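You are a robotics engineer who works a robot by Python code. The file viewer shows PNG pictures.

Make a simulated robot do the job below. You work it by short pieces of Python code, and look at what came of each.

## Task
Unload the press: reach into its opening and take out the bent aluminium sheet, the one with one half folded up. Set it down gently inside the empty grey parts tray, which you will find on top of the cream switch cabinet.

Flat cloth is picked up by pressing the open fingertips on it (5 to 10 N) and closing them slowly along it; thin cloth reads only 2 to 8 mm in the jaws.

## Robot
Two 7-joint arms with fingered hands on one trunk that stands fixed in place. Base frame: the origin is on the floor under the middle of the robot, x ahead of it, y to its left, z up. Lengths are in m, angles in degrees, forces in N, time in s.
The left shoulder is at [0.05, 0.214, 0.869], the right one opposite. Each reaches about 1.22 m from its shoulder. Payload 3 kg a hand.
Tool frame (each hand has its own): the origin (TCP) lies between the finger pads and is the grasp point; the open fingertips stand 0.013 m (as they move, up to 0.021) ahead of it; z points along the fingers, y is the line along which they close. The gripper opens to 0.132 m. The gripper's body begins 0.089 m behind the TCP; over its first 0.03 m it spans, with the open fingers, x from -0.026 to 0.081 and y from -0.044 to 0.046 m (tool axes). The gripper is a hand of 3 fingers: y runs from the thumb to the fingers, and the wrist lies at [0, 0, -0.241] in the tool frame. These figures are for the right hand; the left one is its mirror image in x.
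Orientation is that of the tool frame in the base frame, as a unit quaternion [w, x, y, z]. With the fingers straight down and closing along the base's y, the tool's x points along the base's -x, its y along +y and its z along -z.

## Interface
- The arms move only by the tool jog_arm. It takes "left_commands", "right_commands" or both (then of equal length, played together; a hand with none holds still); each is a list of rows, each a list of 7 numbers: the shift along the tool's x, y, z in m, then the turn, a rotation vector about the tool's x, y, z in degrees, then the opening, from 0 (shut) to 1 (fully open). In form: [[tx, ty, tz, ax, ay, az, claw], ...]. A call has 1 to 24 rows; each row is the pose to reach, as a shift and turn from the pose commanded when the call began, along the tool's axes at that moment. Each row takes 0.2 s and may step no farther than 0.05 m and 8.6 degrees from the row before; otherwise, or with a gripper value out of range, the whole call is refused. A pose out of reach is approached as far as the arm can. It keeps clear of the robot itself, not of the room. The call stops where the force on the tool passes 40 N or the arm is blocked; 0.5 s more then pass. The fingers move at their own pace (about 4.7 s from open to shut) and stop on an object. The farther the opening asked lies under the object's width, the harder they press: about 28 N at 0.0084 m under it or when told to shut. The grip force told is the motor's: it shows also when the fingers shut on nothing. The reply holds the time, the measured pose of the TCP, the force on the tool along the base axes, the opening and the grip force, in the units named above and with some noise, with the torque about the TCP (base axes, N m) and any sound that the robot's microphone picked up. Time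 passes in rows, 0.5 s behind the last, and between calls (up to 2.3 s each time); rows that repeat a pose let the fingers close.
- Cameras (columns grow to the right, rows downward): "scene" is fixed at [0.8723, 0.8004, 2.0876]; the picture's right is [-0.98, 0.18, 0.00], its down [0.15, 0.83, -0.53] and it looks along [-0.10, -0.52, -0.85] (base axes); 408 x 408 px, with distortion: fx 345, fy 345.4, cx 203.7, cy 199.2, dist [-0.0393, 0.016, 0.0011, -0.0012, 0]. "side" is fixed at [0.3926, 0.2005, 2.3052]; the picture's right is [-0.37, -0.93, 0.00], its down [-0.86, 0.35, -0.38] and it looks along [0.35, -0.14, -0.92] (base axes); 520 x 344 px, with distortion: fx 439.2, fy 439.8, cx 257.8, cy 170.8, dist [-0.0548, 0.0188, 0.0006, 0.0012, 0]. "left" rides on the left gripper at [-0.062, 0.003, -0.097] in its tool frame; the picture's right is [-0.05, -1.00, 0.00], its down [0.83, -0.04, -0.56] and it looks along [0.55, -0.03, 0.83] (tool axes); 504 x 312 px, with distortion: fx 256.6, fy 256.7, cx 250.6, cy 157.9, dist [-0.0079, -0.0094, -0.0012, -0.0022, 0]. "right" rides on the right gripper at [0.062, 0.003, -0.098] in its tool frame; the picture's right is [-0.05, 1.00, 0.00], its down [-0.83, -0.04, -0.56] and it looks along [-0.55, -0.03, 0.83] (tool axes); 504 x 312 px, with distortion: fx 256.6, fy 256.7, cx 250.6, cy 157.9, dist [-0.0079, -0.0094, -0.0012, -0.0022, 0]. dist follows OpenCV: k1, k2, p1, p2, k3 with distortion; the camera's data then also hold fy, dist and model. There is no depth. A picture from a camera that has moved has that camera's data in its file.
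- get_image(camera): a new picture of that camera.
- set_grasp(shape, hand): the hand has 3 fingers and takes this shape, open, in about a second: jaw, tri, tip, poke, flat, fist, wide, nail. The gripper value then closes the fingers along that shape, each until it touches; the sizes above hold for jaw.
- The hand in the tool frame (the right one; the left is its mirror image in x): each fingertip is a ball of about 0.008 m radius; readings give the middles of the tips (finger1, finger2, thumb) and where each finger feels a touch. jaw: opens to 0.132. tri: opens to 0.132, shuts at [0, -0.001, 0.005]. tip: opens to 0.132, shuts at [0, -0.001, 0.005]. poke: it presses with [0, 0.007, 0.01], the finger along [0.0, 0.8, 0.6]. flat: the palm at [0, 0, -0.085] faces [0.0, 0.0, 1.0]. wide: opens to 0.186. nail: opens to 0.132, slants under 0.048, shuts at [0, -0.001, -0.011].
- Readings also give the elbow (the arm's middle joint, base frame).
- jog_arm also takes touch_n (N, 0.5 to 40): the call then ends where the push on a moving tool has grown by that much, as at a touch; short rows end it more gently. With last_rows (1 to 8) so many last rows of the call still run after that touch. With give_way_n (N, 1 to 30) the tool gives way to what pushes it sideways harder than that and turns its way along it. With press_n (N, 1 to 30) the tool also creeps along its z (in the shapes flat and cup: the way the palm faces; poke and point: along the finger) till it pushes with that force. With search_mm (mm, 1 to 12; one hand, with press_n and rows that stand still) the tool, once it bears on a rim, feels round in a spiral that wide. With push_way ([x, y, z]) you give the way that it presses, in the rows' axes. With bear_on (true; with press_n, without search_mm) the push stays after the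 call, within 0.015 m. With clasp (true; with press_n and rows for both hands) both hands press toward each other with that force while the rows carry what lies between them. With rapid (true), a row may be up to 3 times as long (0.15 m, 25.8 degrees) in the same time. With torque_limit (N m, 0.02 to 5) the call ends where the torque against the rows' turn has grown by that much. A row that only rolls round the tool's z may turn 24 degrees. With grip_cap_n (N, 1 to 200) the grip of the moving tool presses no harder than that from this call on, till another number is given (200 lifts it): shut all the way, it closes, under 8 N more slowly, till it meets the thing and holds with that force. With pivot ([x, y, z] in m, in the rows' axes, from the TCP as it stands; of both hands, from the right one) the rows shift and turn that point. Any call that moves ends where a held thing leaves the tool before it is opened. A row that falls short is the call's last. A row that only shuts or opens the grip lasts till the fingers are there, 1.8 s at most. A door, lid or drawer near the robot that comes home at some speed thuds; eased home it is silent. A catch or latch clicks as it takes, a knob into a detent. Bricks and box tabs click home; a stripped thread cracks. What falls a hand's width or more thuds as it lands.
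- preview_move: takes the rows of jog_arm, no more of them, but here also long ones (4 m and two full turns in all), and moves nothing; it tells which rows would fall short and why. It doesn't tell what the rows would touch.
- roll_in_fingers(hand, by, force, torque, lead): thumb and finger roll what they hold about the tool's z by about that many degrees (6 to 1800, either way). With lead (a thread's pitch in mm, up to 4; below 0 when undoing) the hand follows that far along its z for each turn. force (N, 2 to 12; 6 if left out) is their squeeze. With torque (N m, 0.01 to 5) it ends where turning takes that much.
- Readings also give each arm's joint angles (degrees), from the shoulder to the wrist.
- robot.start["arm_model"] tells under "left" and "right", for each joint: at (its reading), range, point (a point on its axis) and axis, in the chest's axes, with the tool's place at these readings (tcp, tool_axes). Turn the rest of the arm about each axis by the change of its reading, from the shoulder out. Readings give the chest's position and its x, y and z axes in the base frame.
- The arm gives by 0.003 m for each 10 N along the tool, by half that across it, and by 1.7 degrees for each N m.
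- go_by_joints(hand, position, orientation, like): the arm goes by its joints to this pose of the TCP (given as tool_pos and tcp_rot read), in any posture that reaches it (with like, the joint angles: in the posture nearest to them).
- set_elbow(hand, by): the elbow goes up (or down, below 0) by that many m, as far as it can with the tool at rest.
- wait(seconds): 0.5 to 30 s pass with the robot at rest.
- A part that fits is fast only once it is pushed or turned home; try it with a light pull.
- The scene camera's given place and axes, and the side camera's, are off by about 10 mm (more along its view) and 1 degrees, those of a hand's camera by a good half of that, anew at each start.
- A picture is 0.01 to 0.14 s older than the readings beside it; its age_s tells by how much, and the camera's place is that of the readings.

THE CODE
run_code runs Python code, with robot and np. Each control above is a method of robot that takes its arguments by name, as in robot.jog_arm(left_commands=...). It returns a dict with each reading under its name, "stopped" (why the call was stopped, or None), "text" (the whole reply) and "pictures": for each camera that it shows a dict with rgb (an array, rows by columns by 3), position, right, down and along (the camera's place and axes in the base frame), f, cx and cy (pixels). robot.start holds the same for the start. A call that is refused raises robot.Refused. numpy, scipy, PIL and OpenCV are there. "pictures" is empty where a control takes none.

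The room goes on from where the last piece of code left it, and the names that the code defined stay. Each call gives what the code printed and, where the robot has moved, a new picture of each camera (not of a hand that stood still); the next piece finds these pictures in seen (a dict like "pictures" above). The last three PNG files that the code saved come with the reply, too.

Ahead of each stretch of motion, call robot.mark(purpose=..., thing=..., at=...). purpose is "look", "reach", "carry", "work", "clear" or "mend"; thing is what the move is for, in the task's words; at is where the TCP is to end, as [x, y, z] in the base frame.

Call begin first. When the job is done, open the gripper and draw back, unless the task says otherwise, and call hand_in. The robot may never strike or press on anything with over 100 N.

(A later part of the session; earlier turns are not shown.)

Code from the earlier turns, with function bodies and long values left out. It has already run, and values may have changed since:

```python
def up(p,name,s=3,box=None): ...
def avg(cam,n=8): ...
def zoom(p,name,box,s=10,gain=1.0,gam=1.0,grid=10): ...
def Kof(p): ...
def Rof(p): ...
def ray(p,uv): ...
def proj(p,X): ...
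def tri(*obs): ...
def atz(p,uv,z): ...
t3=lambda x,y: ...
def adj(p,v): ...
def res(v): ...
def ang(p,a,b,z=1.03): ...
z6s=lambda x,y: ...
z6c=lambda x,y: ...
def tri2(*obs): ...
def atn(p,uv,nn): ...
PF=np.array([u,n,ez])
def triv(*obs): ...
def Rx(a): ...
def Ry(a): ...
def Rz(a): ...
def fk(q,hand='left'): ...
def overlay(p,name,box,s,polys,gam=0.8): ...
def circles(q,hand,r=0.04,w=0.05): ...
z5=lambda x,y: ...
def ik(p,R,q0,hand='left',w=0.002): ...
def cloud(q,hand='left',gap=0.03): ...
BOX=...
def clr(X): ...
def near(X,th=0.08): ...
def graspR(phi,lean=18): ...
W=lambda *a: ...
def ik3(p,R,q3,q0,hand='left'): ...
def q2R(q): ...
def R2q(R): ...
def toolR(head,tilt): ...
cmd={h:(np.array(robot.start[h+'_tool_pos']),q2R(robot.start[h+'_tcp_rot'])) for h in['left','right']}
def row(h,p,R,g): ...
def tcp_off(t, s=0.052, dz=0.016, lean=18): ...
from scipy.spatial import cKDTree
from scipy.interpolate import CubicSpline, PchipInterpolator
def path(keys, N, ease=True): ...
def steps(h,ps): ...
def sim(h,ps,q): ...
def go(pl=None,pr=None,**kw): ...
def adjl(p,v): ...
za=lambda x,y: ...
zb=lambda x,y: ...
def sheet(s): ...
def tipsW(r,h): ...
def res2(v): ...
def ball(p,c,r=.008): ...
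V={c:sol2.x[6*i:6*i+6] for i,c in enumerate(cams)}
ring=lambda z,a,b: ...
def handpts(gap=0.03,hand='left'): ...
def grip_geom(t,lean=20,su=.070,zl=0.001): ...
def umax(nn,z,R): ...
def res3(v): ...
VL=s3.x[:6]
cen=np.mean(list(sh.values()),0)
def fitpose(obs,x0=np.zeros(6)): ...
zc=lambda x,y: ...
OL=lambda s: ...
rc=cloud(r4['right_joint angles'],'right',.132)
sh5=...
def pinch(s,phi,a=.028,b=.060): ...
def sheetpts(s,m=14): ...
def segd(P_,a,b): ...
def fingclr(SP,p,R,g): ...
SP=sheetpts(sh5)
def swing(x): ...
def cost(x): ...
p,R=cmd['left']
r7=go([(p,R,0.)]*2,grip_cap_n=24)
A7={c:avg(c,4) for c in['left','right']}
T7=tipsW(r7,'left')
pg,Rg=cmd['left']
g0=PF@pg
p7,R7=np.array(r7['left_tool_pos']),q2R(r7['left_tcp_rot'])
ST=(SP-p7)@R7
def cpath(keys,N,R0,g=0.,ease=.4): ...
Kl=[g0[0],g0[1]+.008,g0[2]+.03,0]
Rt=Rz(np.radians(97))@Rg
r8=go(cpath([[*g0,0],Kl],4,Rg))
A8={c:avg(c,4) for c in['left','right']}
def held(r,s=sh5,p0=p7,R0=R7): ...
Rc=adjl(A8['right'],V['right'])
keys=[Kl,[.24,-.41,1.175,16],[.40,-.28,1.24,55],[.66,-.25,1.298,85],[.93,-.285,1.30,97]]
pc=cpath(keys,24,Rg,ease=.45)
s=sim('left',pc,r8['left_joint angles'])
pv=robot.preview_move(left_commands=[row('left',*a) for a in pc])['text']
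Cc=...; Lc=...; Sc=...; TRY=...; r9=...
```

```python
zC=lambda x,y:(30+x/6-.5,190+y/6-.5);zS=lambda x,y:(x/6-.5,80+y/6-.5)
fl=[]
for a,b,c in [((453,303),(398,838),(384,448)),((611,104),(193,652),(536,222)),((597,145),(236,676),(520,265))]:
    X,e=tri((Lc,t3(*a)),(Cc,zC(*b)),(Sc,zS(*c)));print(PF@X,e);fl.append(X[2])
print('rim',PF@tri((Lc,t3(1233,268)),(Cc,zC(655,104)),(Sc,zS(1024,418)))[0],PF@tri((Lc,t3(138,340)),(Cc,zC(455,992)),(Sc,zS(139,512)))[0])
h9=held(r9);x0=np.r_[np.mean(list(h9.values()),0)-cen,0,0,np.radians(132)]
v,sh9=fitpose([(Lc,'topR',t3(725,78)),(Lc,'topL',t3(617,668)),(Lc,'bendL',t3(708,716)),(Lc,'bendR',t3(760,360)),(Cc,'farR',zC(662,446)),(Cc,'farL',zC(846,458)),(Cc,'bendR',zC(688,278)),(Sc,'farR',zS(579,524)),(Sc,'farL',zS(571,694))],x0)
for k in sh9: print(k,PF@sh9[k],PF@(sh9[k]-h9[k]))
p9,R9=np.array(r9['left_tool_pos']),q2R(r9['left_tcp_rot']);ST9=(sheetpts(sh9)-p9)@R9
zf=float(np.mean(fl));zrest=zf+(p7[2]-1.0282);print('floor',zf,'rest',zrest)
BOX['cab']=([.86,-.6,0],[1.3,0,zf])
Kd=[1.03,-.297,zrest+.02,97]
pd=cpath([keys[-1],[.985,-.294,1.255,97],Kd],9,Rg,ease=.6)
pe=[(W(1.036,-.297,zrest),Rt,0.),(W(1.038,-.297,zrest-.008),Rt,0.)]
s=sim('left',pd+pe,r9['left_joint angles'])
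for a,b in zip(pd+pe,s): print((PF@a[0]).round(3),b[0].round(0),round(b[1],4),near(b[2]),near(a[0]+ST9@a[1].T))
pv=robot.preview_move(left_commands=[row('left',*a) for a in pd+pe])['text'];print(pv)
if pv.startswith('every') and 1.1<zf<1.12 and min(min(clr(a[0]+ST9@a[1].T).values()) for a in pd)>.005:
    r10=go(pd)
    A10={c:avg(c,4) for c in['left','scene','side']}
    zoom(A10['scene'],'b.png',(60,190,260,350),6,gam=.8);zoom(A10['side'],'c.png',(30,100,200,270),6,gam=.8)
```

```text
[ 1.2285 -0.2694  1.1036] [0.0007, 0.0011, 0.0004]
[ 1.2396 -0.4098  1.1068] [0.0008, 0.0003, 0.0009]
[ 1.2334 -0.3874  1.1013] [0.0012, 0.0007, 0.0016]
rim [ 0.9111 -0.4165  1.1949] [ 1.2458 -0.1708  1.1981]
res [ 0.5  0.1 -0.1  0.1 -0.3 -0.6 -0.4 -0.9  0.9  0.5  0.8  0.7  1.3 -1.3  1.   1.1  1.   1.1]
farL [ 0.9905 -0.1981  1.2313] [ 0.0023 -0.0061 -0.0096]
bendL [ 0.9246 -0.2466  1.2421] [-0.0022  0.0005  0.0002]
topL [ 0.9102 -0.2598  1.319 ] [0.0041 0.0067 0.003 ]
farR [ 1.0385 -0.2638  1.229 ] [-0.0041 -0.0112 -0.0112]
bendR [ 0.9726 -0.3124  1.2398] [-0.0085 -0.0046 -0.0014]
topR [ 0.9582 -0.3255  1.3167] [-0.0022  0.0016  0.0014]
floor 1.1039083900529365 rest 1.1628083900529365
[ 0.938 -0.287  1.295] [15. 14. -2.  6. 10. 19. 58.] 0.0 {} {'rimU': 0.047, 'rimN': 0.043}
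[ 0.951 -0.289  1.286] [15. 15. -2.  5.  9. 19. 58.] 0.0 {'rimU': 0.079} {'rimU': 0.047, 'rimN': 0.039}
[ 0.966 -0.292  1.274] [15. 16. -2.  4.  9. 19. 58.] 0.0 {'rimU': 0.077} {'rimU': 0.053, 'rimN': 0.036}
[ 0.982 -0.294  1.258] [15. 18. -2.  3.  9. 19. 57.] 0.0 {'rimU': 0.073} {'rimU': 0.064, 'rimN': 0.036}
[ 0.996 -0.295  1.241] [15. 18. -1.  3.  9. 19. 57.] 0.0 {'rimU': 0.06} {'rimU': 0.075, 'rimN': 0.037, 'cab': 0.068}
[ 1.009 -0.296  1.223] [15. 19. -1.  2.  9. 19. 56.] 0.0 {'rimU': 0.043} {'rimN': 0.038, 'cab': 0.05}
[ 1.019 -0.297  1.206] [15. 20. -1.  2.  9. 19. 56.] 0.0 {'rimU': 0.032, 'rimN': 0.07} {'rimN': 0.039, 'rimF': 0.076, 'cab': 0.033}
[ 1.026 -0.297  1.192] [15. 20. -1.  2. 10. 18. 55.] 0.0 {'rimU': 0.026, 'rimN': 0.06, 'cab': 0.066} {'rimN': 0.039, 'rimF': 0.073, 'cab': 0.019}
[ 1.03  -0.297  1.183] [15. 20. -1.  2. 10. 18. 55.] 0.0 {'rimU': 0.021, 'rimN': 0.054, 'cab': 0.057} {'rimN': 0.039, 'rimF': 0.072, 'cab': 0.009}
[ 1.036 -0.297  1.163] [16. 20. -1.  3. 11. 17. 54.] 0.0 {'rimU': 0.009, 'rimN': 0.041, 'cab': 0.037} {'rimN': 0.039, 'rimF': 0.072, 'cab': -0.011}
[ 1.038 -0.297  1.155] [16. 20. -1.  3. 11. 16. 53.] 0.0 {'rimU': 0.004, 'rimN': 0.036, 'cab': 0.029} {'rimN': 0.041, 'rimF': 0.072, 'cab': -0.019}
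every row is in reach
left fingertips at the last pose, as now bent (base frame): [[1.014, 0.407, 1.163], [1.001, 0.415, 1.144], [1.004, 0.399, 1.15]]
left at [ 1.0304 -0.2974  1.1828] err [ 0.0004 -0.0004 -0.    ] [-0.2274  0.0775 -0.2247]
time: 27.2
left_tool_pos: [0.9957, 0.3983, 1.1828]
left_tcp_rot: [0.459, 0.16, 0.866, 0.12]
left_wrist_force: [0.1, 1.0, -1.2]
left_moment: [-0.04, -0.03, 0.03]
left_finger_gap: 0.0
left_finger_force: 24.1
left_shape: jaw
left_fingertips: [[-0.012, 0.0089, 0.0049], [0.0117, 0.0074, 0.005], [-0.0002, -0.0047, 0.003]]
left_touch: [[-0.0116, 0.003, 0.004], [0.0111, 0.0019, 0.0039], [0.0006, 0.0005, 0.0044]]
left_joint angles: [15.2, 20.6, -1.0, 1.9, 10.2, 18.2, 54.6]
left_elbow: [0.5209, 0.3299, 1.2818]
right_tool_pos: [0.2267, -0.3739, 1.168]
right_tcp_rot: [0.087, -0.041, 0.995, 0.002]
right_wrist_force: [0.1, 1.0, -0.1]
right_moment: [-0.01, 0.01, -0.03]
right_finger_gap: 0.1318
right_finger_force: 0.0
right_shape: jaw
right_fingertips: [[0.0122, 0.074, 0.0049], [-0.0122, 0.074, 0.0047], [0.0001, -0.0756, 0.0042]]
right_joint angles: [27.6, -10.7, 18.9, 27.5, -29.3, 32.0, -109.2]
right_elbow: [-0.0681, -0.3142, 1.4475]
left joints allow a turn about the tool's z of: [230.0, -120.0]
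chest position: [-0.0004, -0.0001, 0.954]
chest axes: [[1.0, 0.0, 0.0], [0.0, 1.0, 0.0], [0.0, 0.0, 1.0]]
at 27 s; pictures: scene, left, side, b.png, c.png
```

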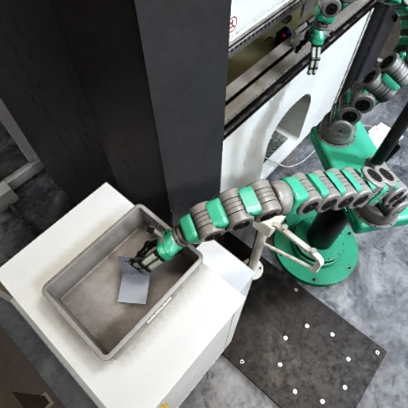

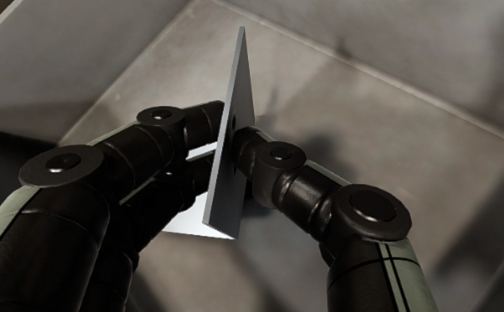

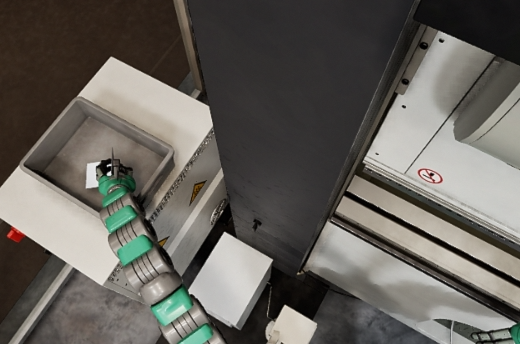

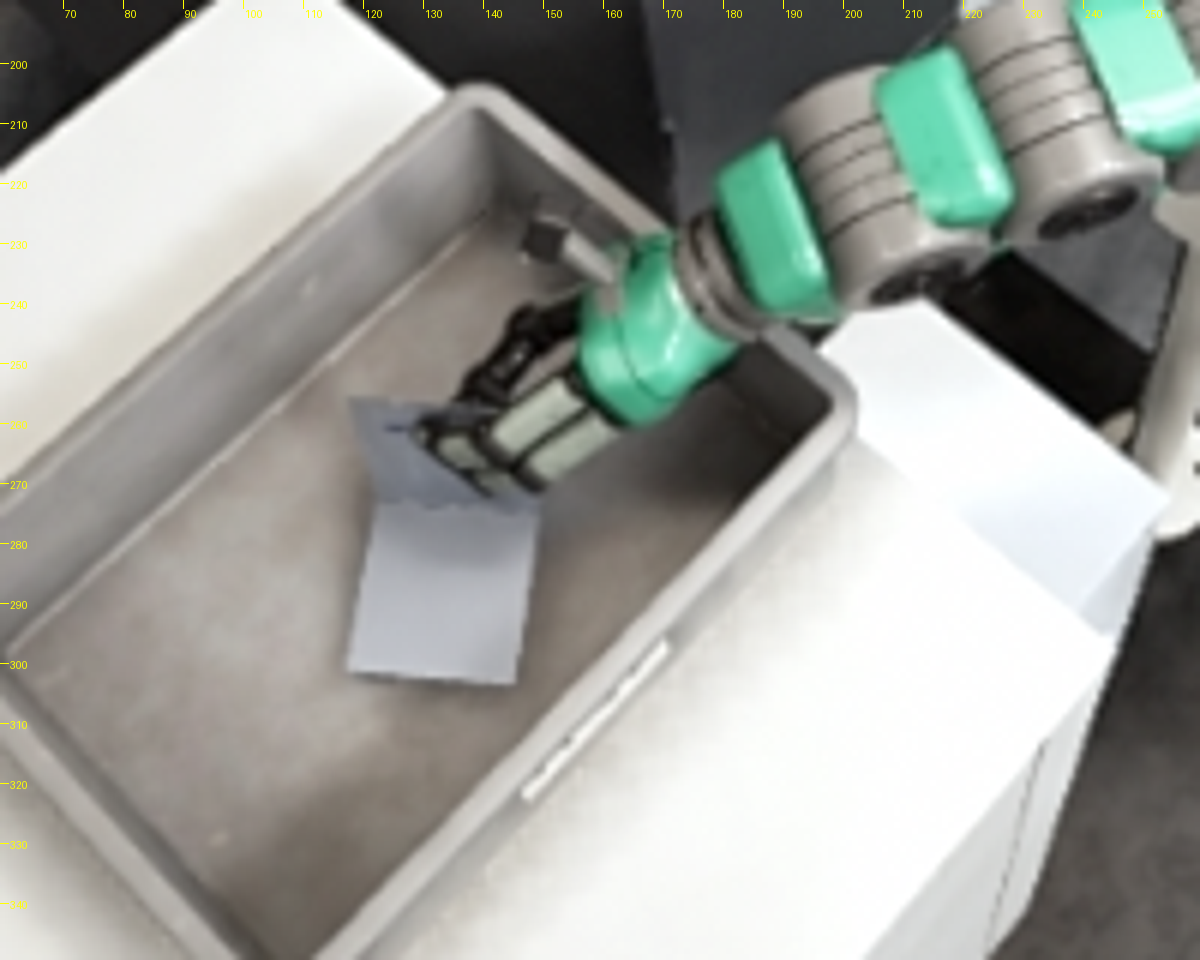

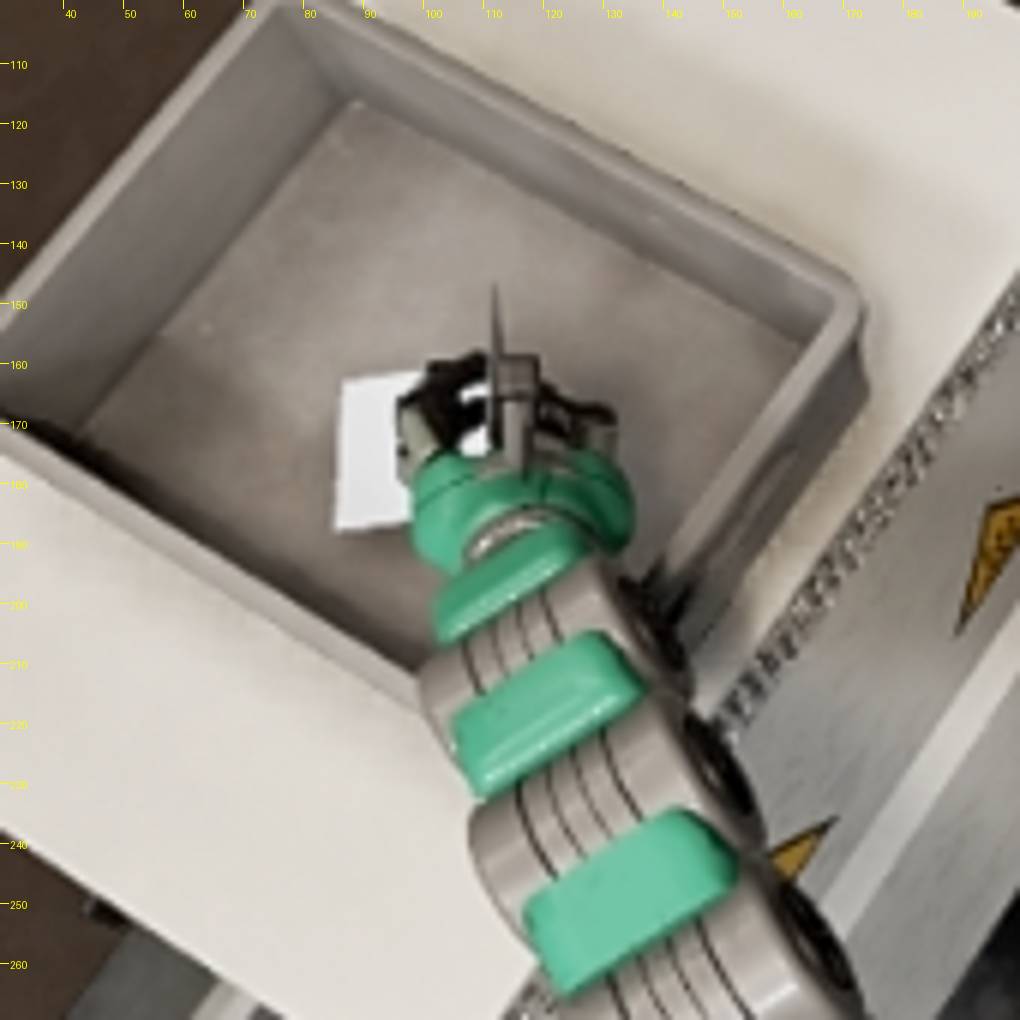

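```python
z0=Kd[2]
ks=[(1.035,-.2955,z0-.0025),(1.04,-.294,z0-.005),(1.044,-.2928,z0-.0075),(1.046,-.292,z0-.010)]
ks+=[(1.047,-.292,z0-.010-.0014*i) for i in range(1,13)]
pd=[(W(*k),Rt,0.) for k in ks]
s=sim('left',pd,r10['left_joint angles']);print([(round(k[2],4),clr(b[2])['rimU'],round(b[1],4)) for k,b in zip(ks,s)])
pv=robot.preview_move(left_commands=[row('left',*a) for a in pd])['text'];print(pv)
if pv.startswith('every'):
    r11=go(pd,touch_n=3)
    A11={c:avg(c,4) for c in['left','scene','side']}
    Lc=adjl(A11['left'],VL);Cc=adjl(A11['scene'],V['scene'])
    overlay(Lc,'a.png',(0,0,504,312),3,[OL(held(r11))],gam=.6)
    overlay(Cc,'b.png',(30,190,240,380),6,[OL(held(r11))]+TRY[:1],gam=.8)
```

```text
[(np.float64(1.1803), 0.022, np.float64(0.0)), (np.float64(1.1778), 0.023, np.float64(0.0)), (np.float64(1.1753), 0.024, np.float64(0.0)), (np.float64(1.1728), 0.023, np.float64(0.0)), (np.float64(1.1714), 0.022, np.float64(0.0)), (np.float64(1.17), 0.021, np.float64(0.0)), (np.float64(1.1686), 0.02, np.float64(0.0)), (np.float64(1.1672), 0.019, np.float64(0.0)), (np.float64(1.1658), 0.018, np.float64(0.0)), (np.float64(1.1644), 0.017, np.float64(0.0)), (np.float64(1.163), 0.016, np.float64(0.0)), (np.float64(1.1616), 0.015, np.float64(0.0)), (np.float64(1.1602), 0.014, np.float64(0.0)), (np.float64(1.1588), 0.013, np.float64(0.0)), (np.float64(1.1574), 0.011, np.float64(0.0)), (np.float64(1.156), 0.01, np.float64(0.0))]
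every row is in reach
left fingertips at the last pose, as now bent (base frame): [[1.018, 0.416, 1.164], [1.005, 0.425, 1.146], [1.008, 0.409, 1.151]]
left at [ 1.0464 -0.2917  1.1607] err [-0.0006  0.0003  0.0047] [-0.1143  0.0067 -0.1905]
time: 30.8
left_tool_pos: [1.0049, 0.4126, 1.1607]
left_tcp_rot: [0.459, 0.16, 0.865, 0.121]
left_wrist_force: [-0.2, -0.8, 0.8]
left_moment: [0.04, 0.0, 0.0]
left_finger_gap: 0.0
left_finger_force: 24.4
left_shape: jaw
left_fingertips: [[-0.0117, 0.0076, 0.0035], [0.0127, 0.008, 0.0058], [0.0002, -0.0044, 0.0041]]
left_touch: [[-0.0107, 0.0019, 0.0036], [0.0121, 0.0027, 0.0046], [0.001, 0.0, 0.0037]]
left_joint angles: [15.5, 21.7, -0.5, 1.2, 10.9, 18.1, 53.1]
left_elbow: [0.5338, 0.3404, 1.2618]
right_tool_pos: [0.2267, -0.3739, 1.168]
right_tcp_rot: [0.087, -0.041, 0.995, 0.002]
right_wrist_force: [-0.5, 0.3, -0.1]
right_moment: [0.02, 0.01, 0.0]
right_finger_gap: 0.1318
right_finger_force: 0.1
right_shape: jaw
right_fingertips: [[0.0122, 0.074, 0.0049], [-0.0122, 0.074, 0.0047], [0.0001, -0.0756, 0.0042]]
right_joint angles: [27.6, -10.7, 18.9, 27.5, -29.3, 32.0, -109.2]
right_elbow: [-0.0649, -0.315, 1.4483]
left joints allow a turn about the tool's z of: [230.0, -120.0]
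chest position: [-0.0004, -0.0001, 0.954]
chest axes: [[1.0, 0.0, 0.0], [0.0, 1.0, 0.0], [0.0, 0.0, 1.0]]
stopped in row 15 (left hand): the force on the tool changed by as much as was asked; the commanded pose now lies on the row's line, as far along as the tool got
at 31 s; pictures: scene, left, side, a.png, b.png
```

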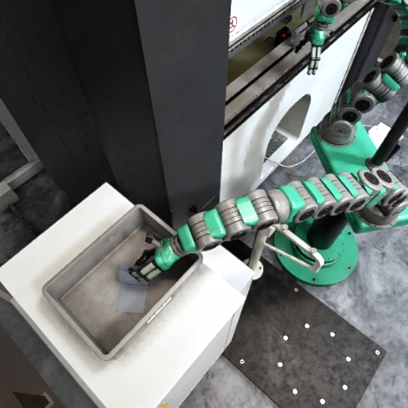

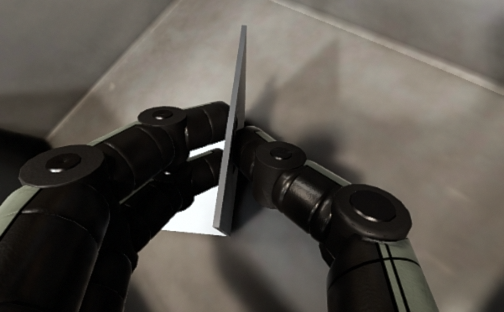

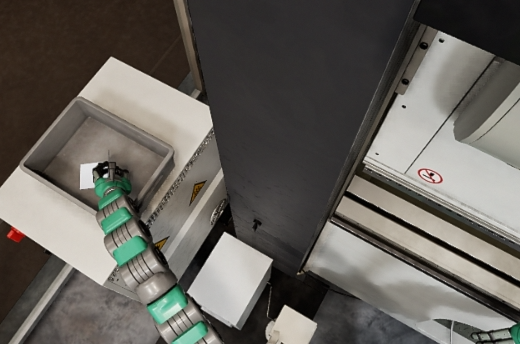

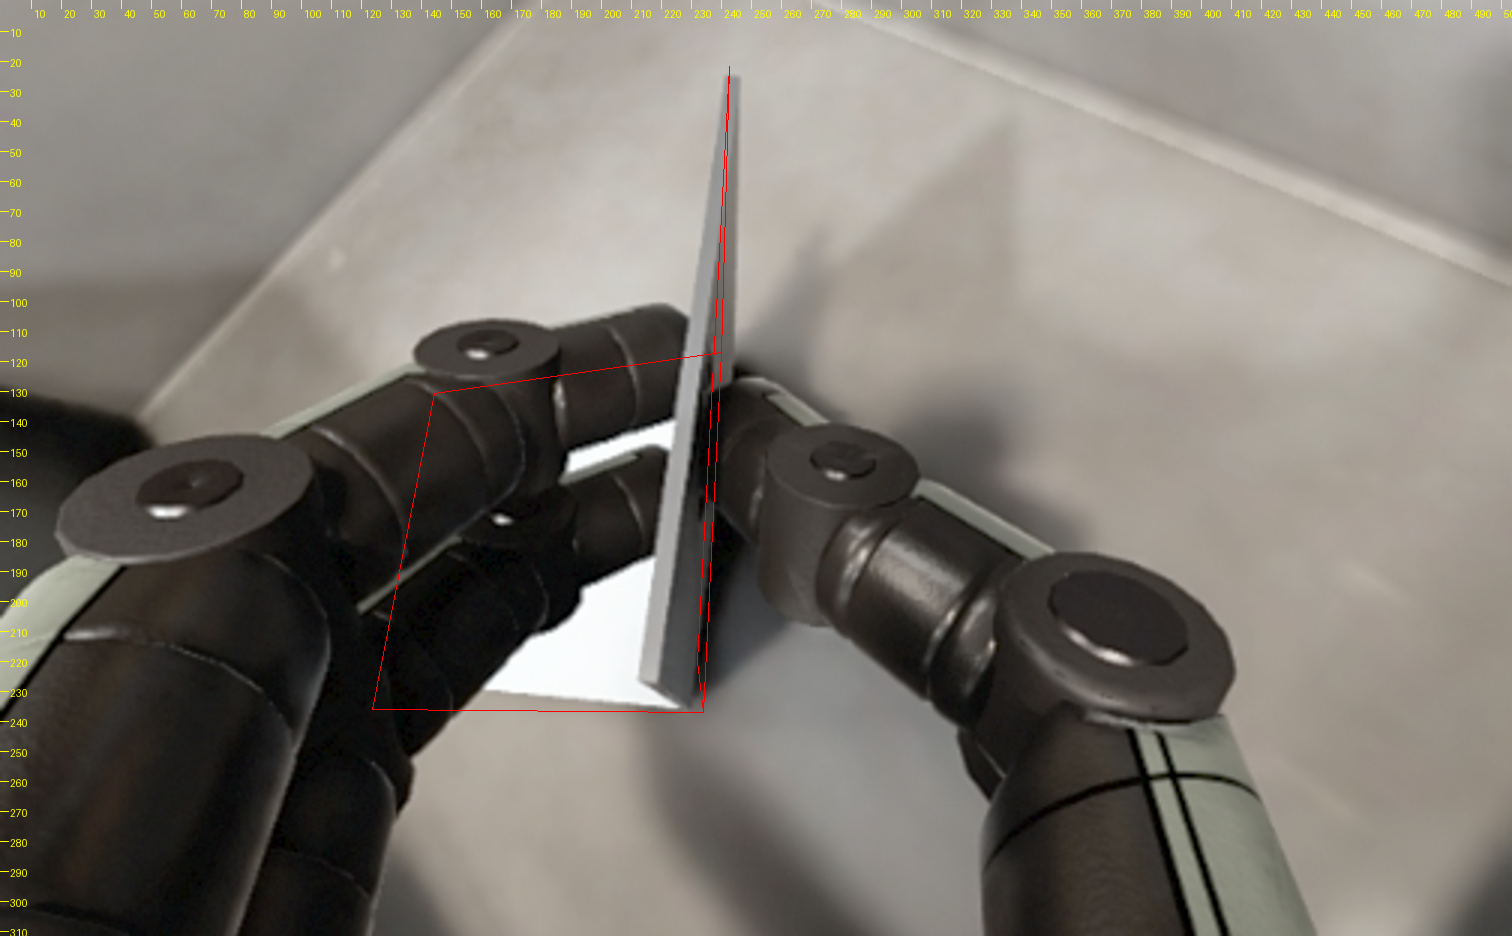

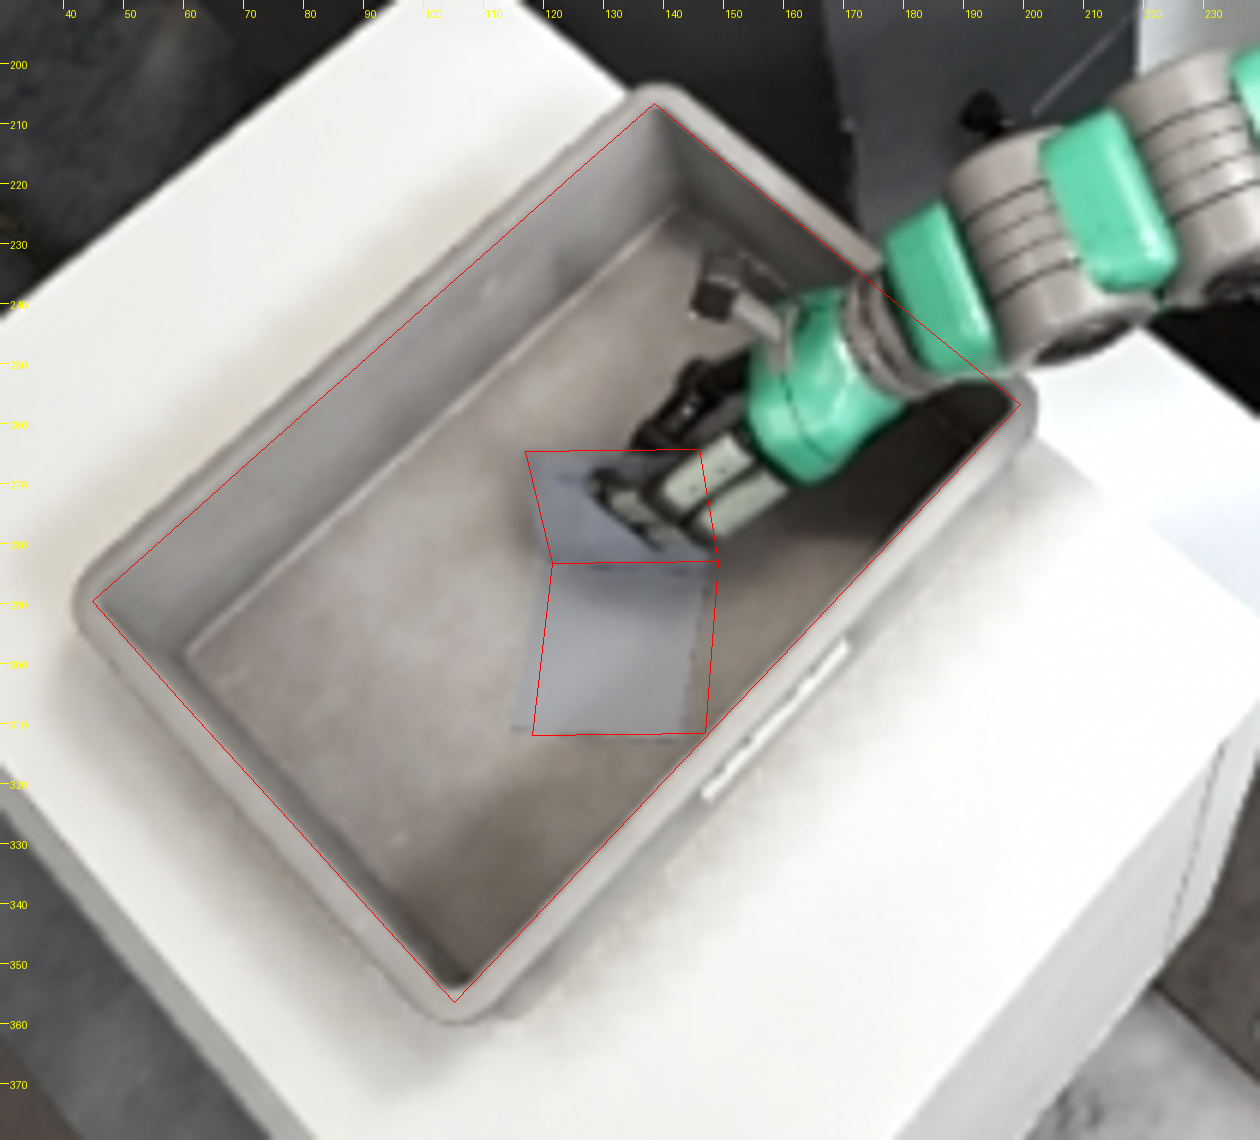

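```python
p,R=cmd['left'];a0=PF@p;a1=PF@(p-.05*R[:,2]-.025*R[:,0])
pb=cpath([[*a0,0],[*a1,0],[.90,-.235,1.30,0],[.80,-.19,1.33,0]],14,R,ease=.7)
gg=np.r_[.3,.3,.3,np.linspace(.34,.8,11)]
pb=[(p,R,.3)]+[(a,b,float(g)) for (a,b,_),g in zip(pb,gg)]
SP11=sheetpts(held(r11));s=sim('left',pb,r11['left_joint angles'])
cl=[min(clr(x[2]).values()) for x in s];fc=[round(float(fingclr(SP11,*a).min()),3) for a in pb];print(cl,fc,steps('left',pb))
pv=robot.preview_move(left_commands=[row('left',*a) for a in pb])['text'];print(pv)
if pv.startswith('every') and min(cl)>.01 and min(fc)>.01:
    robot.mark(purpose='clear',thing='bent aluminium sheet',at=pb[-1][0].tolist())
    r12=go(pb)
    A12={c:avg(c,4) for c in['scene','side']}
    overlay(adjl(A12['scene'],V['scene']),'b.png',(30,190,240,380),6,TRY[:1],gam=.8)
    overlay(adjl(A12['side'],V['side']),'c.png',(0,80,220,280),6,TRY[:1],gam=.8)
```

```text
[0.014, 0.018, 0.023, 0.029, 0.037, 0.041, 0.043, 0.05, 0.066, 0.085, 0.107, 0.121, 0.13, 0.138, 0.143] [0.017, 0.016, 0.016, 0.02, 0.031, 0.053, 0.081, 0.112, 0.142, 0.168, 0.194, 0.216, 0.235, 0.249, 0.258] (np.float64(0.033451364683094016), np.float64(0.0))
every row is in reach
left fingertips at the last pose, as now bent (base frame): [[0.761, 0.343, 1.338], [0.749, 0.354, 1.32], [0.752, 0.337, 1.325]]
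left at [ 0.8015 -0.192   1.3278] err [ 0.0015 -0.002  -0.0022] [-0.1702 -0.0947  0.0327]
time: 35.3
left_tool_pos: [0.7504, 0.3408, 1.3278]
left_tcp_rot: [0.46, 0.159, 0.865, 0.12]
left_wrist_force: [0.1, 0.9, 0.3]
left_moment: [-0.02, -0.01, 0.01]
left_finger_gap: 0.101
left_finger_force: 0.1
left_shape: jaw
left_fingertips: [[-0.0121, 0.06, 0.0051], [0.0115, 0.0602, 0.0061], [0.0003, -0.0617, 0.0043]]
left_joint angles: [13.5, 4.0, 0.2, 17.6, 11.5, 14.0, 50.8]
left_elbow: [0.2704, 0.2666, 1.4774]
right_tool_pos: [0.2267, -0.3739, 1.168]
right_tcp_rot: [0.086, -0.041, 0.995, 0.002]
right_wrist_force: [-0.5, -0.4, 0.0]
right_moment: [0.0, 0.01, 0.0]
right_finger_gap: 0.1318
right_finger_force: 0.1
right_shape: jaw
right_fingertips: [[0.0122, 0.074, 0.0049], [-0.0122, 0.074, 0.0047], [0.0001, -0.0756, 0.0042]]
right_joint angles: [27.6, -10.7, 18.8, 27.5, -29.3, 32.0, -109.2]
right_elbow: [-0.0649, -0.315, 1.4483]
left joints allow a turn about the tool's z of: [250.0, -140.0]
chest position: [-0.0004, -0.0001, 0.954]
chest axes: [[1.0, 0.0, 0.0], [0.0, 1.0, 0.0], [0.0, 0.0, 1.0]]
at 35 s; pictures: scene, left, side, b.png, c.png
```

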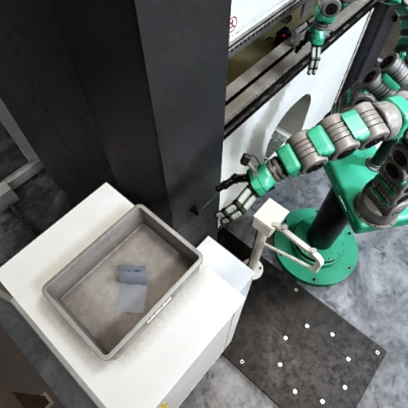

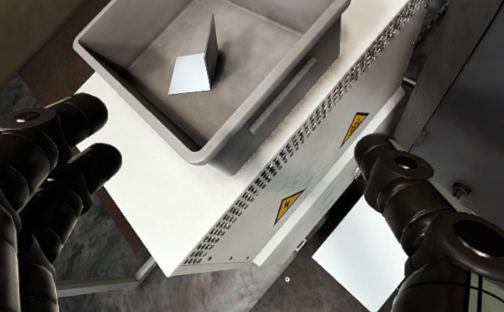

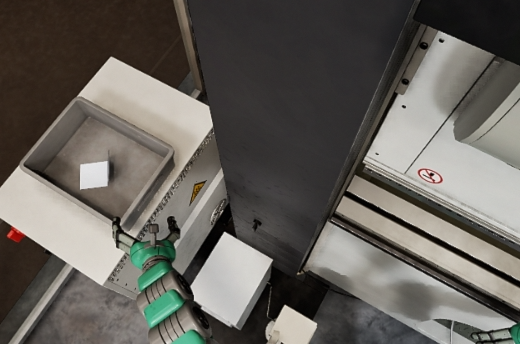

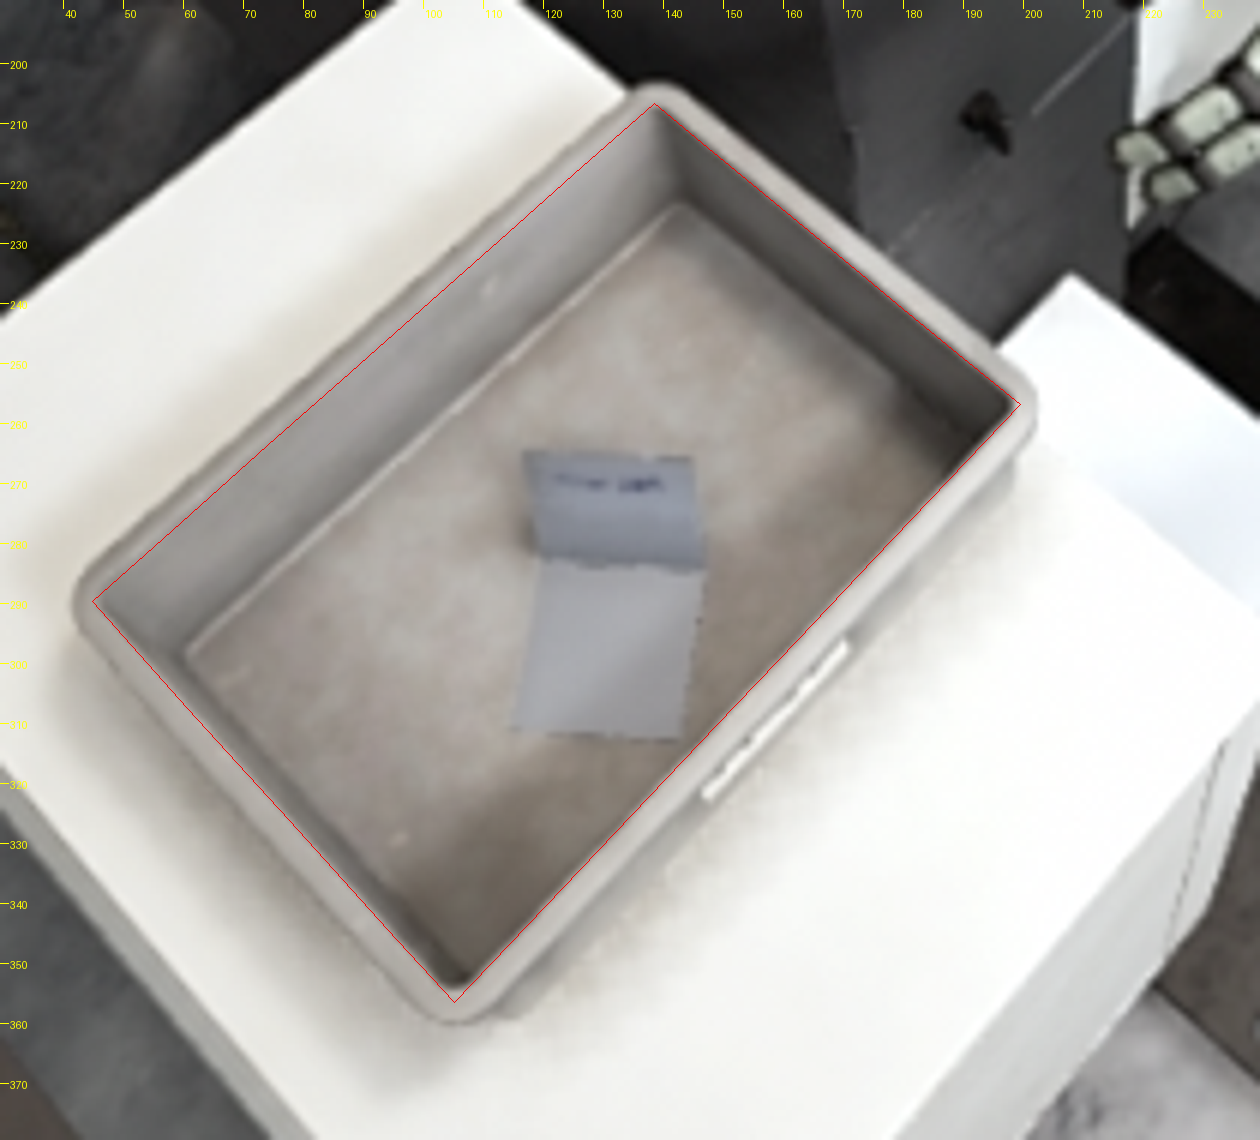

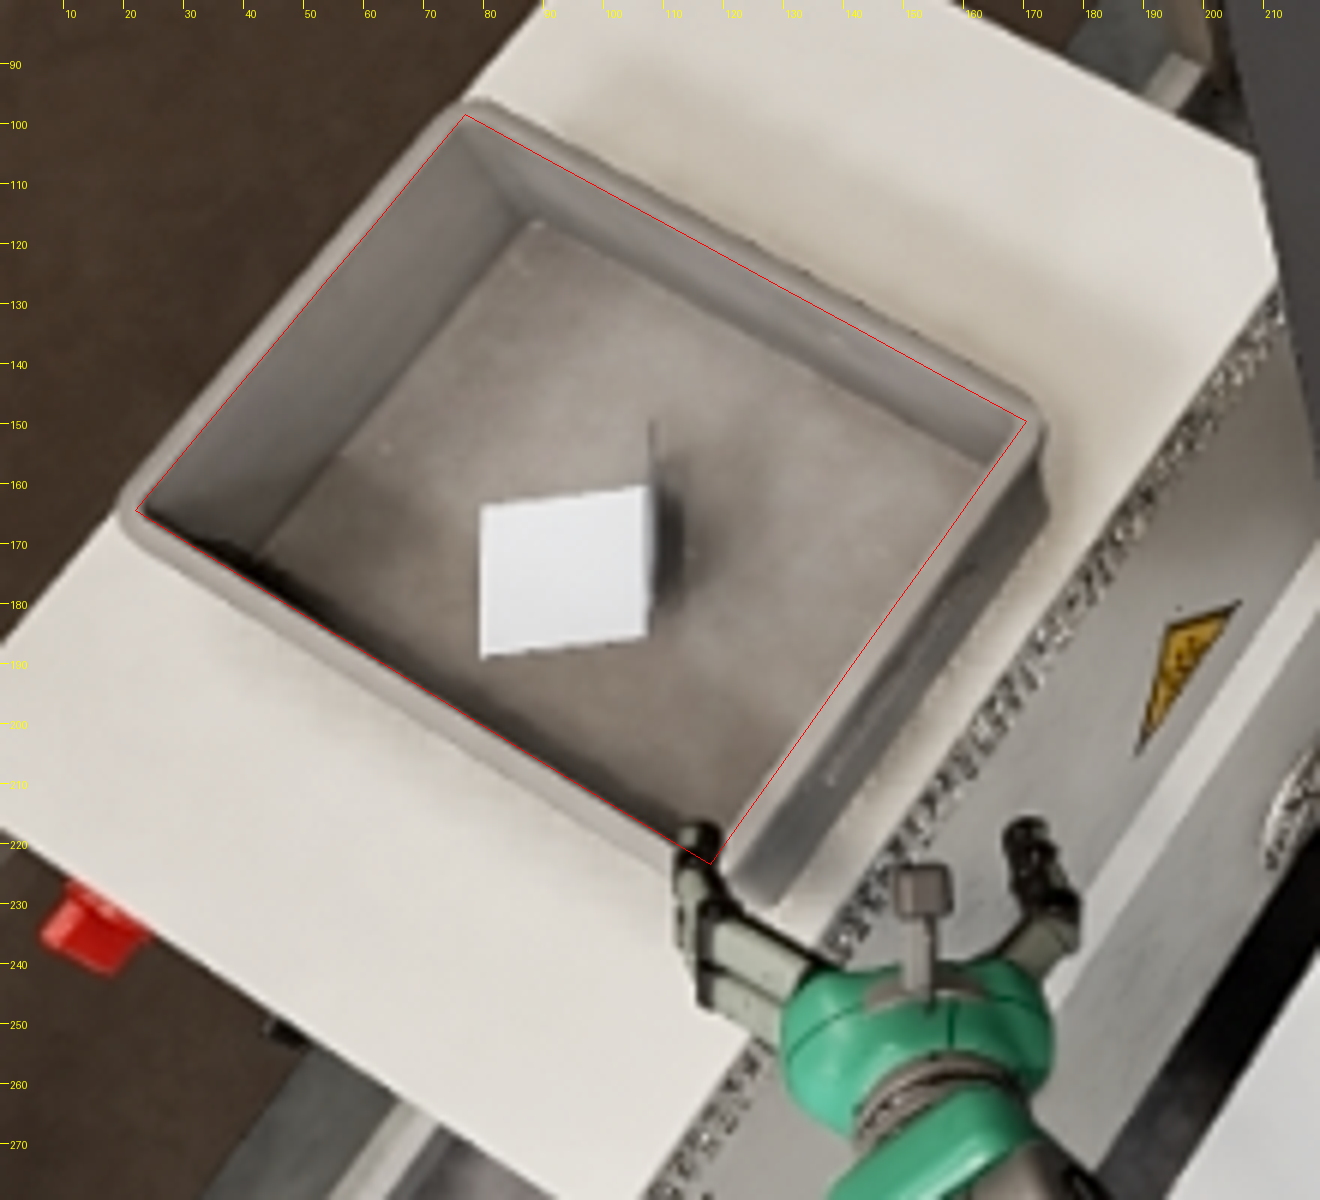

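Request:
hand_in()

```text
Handed in.
```

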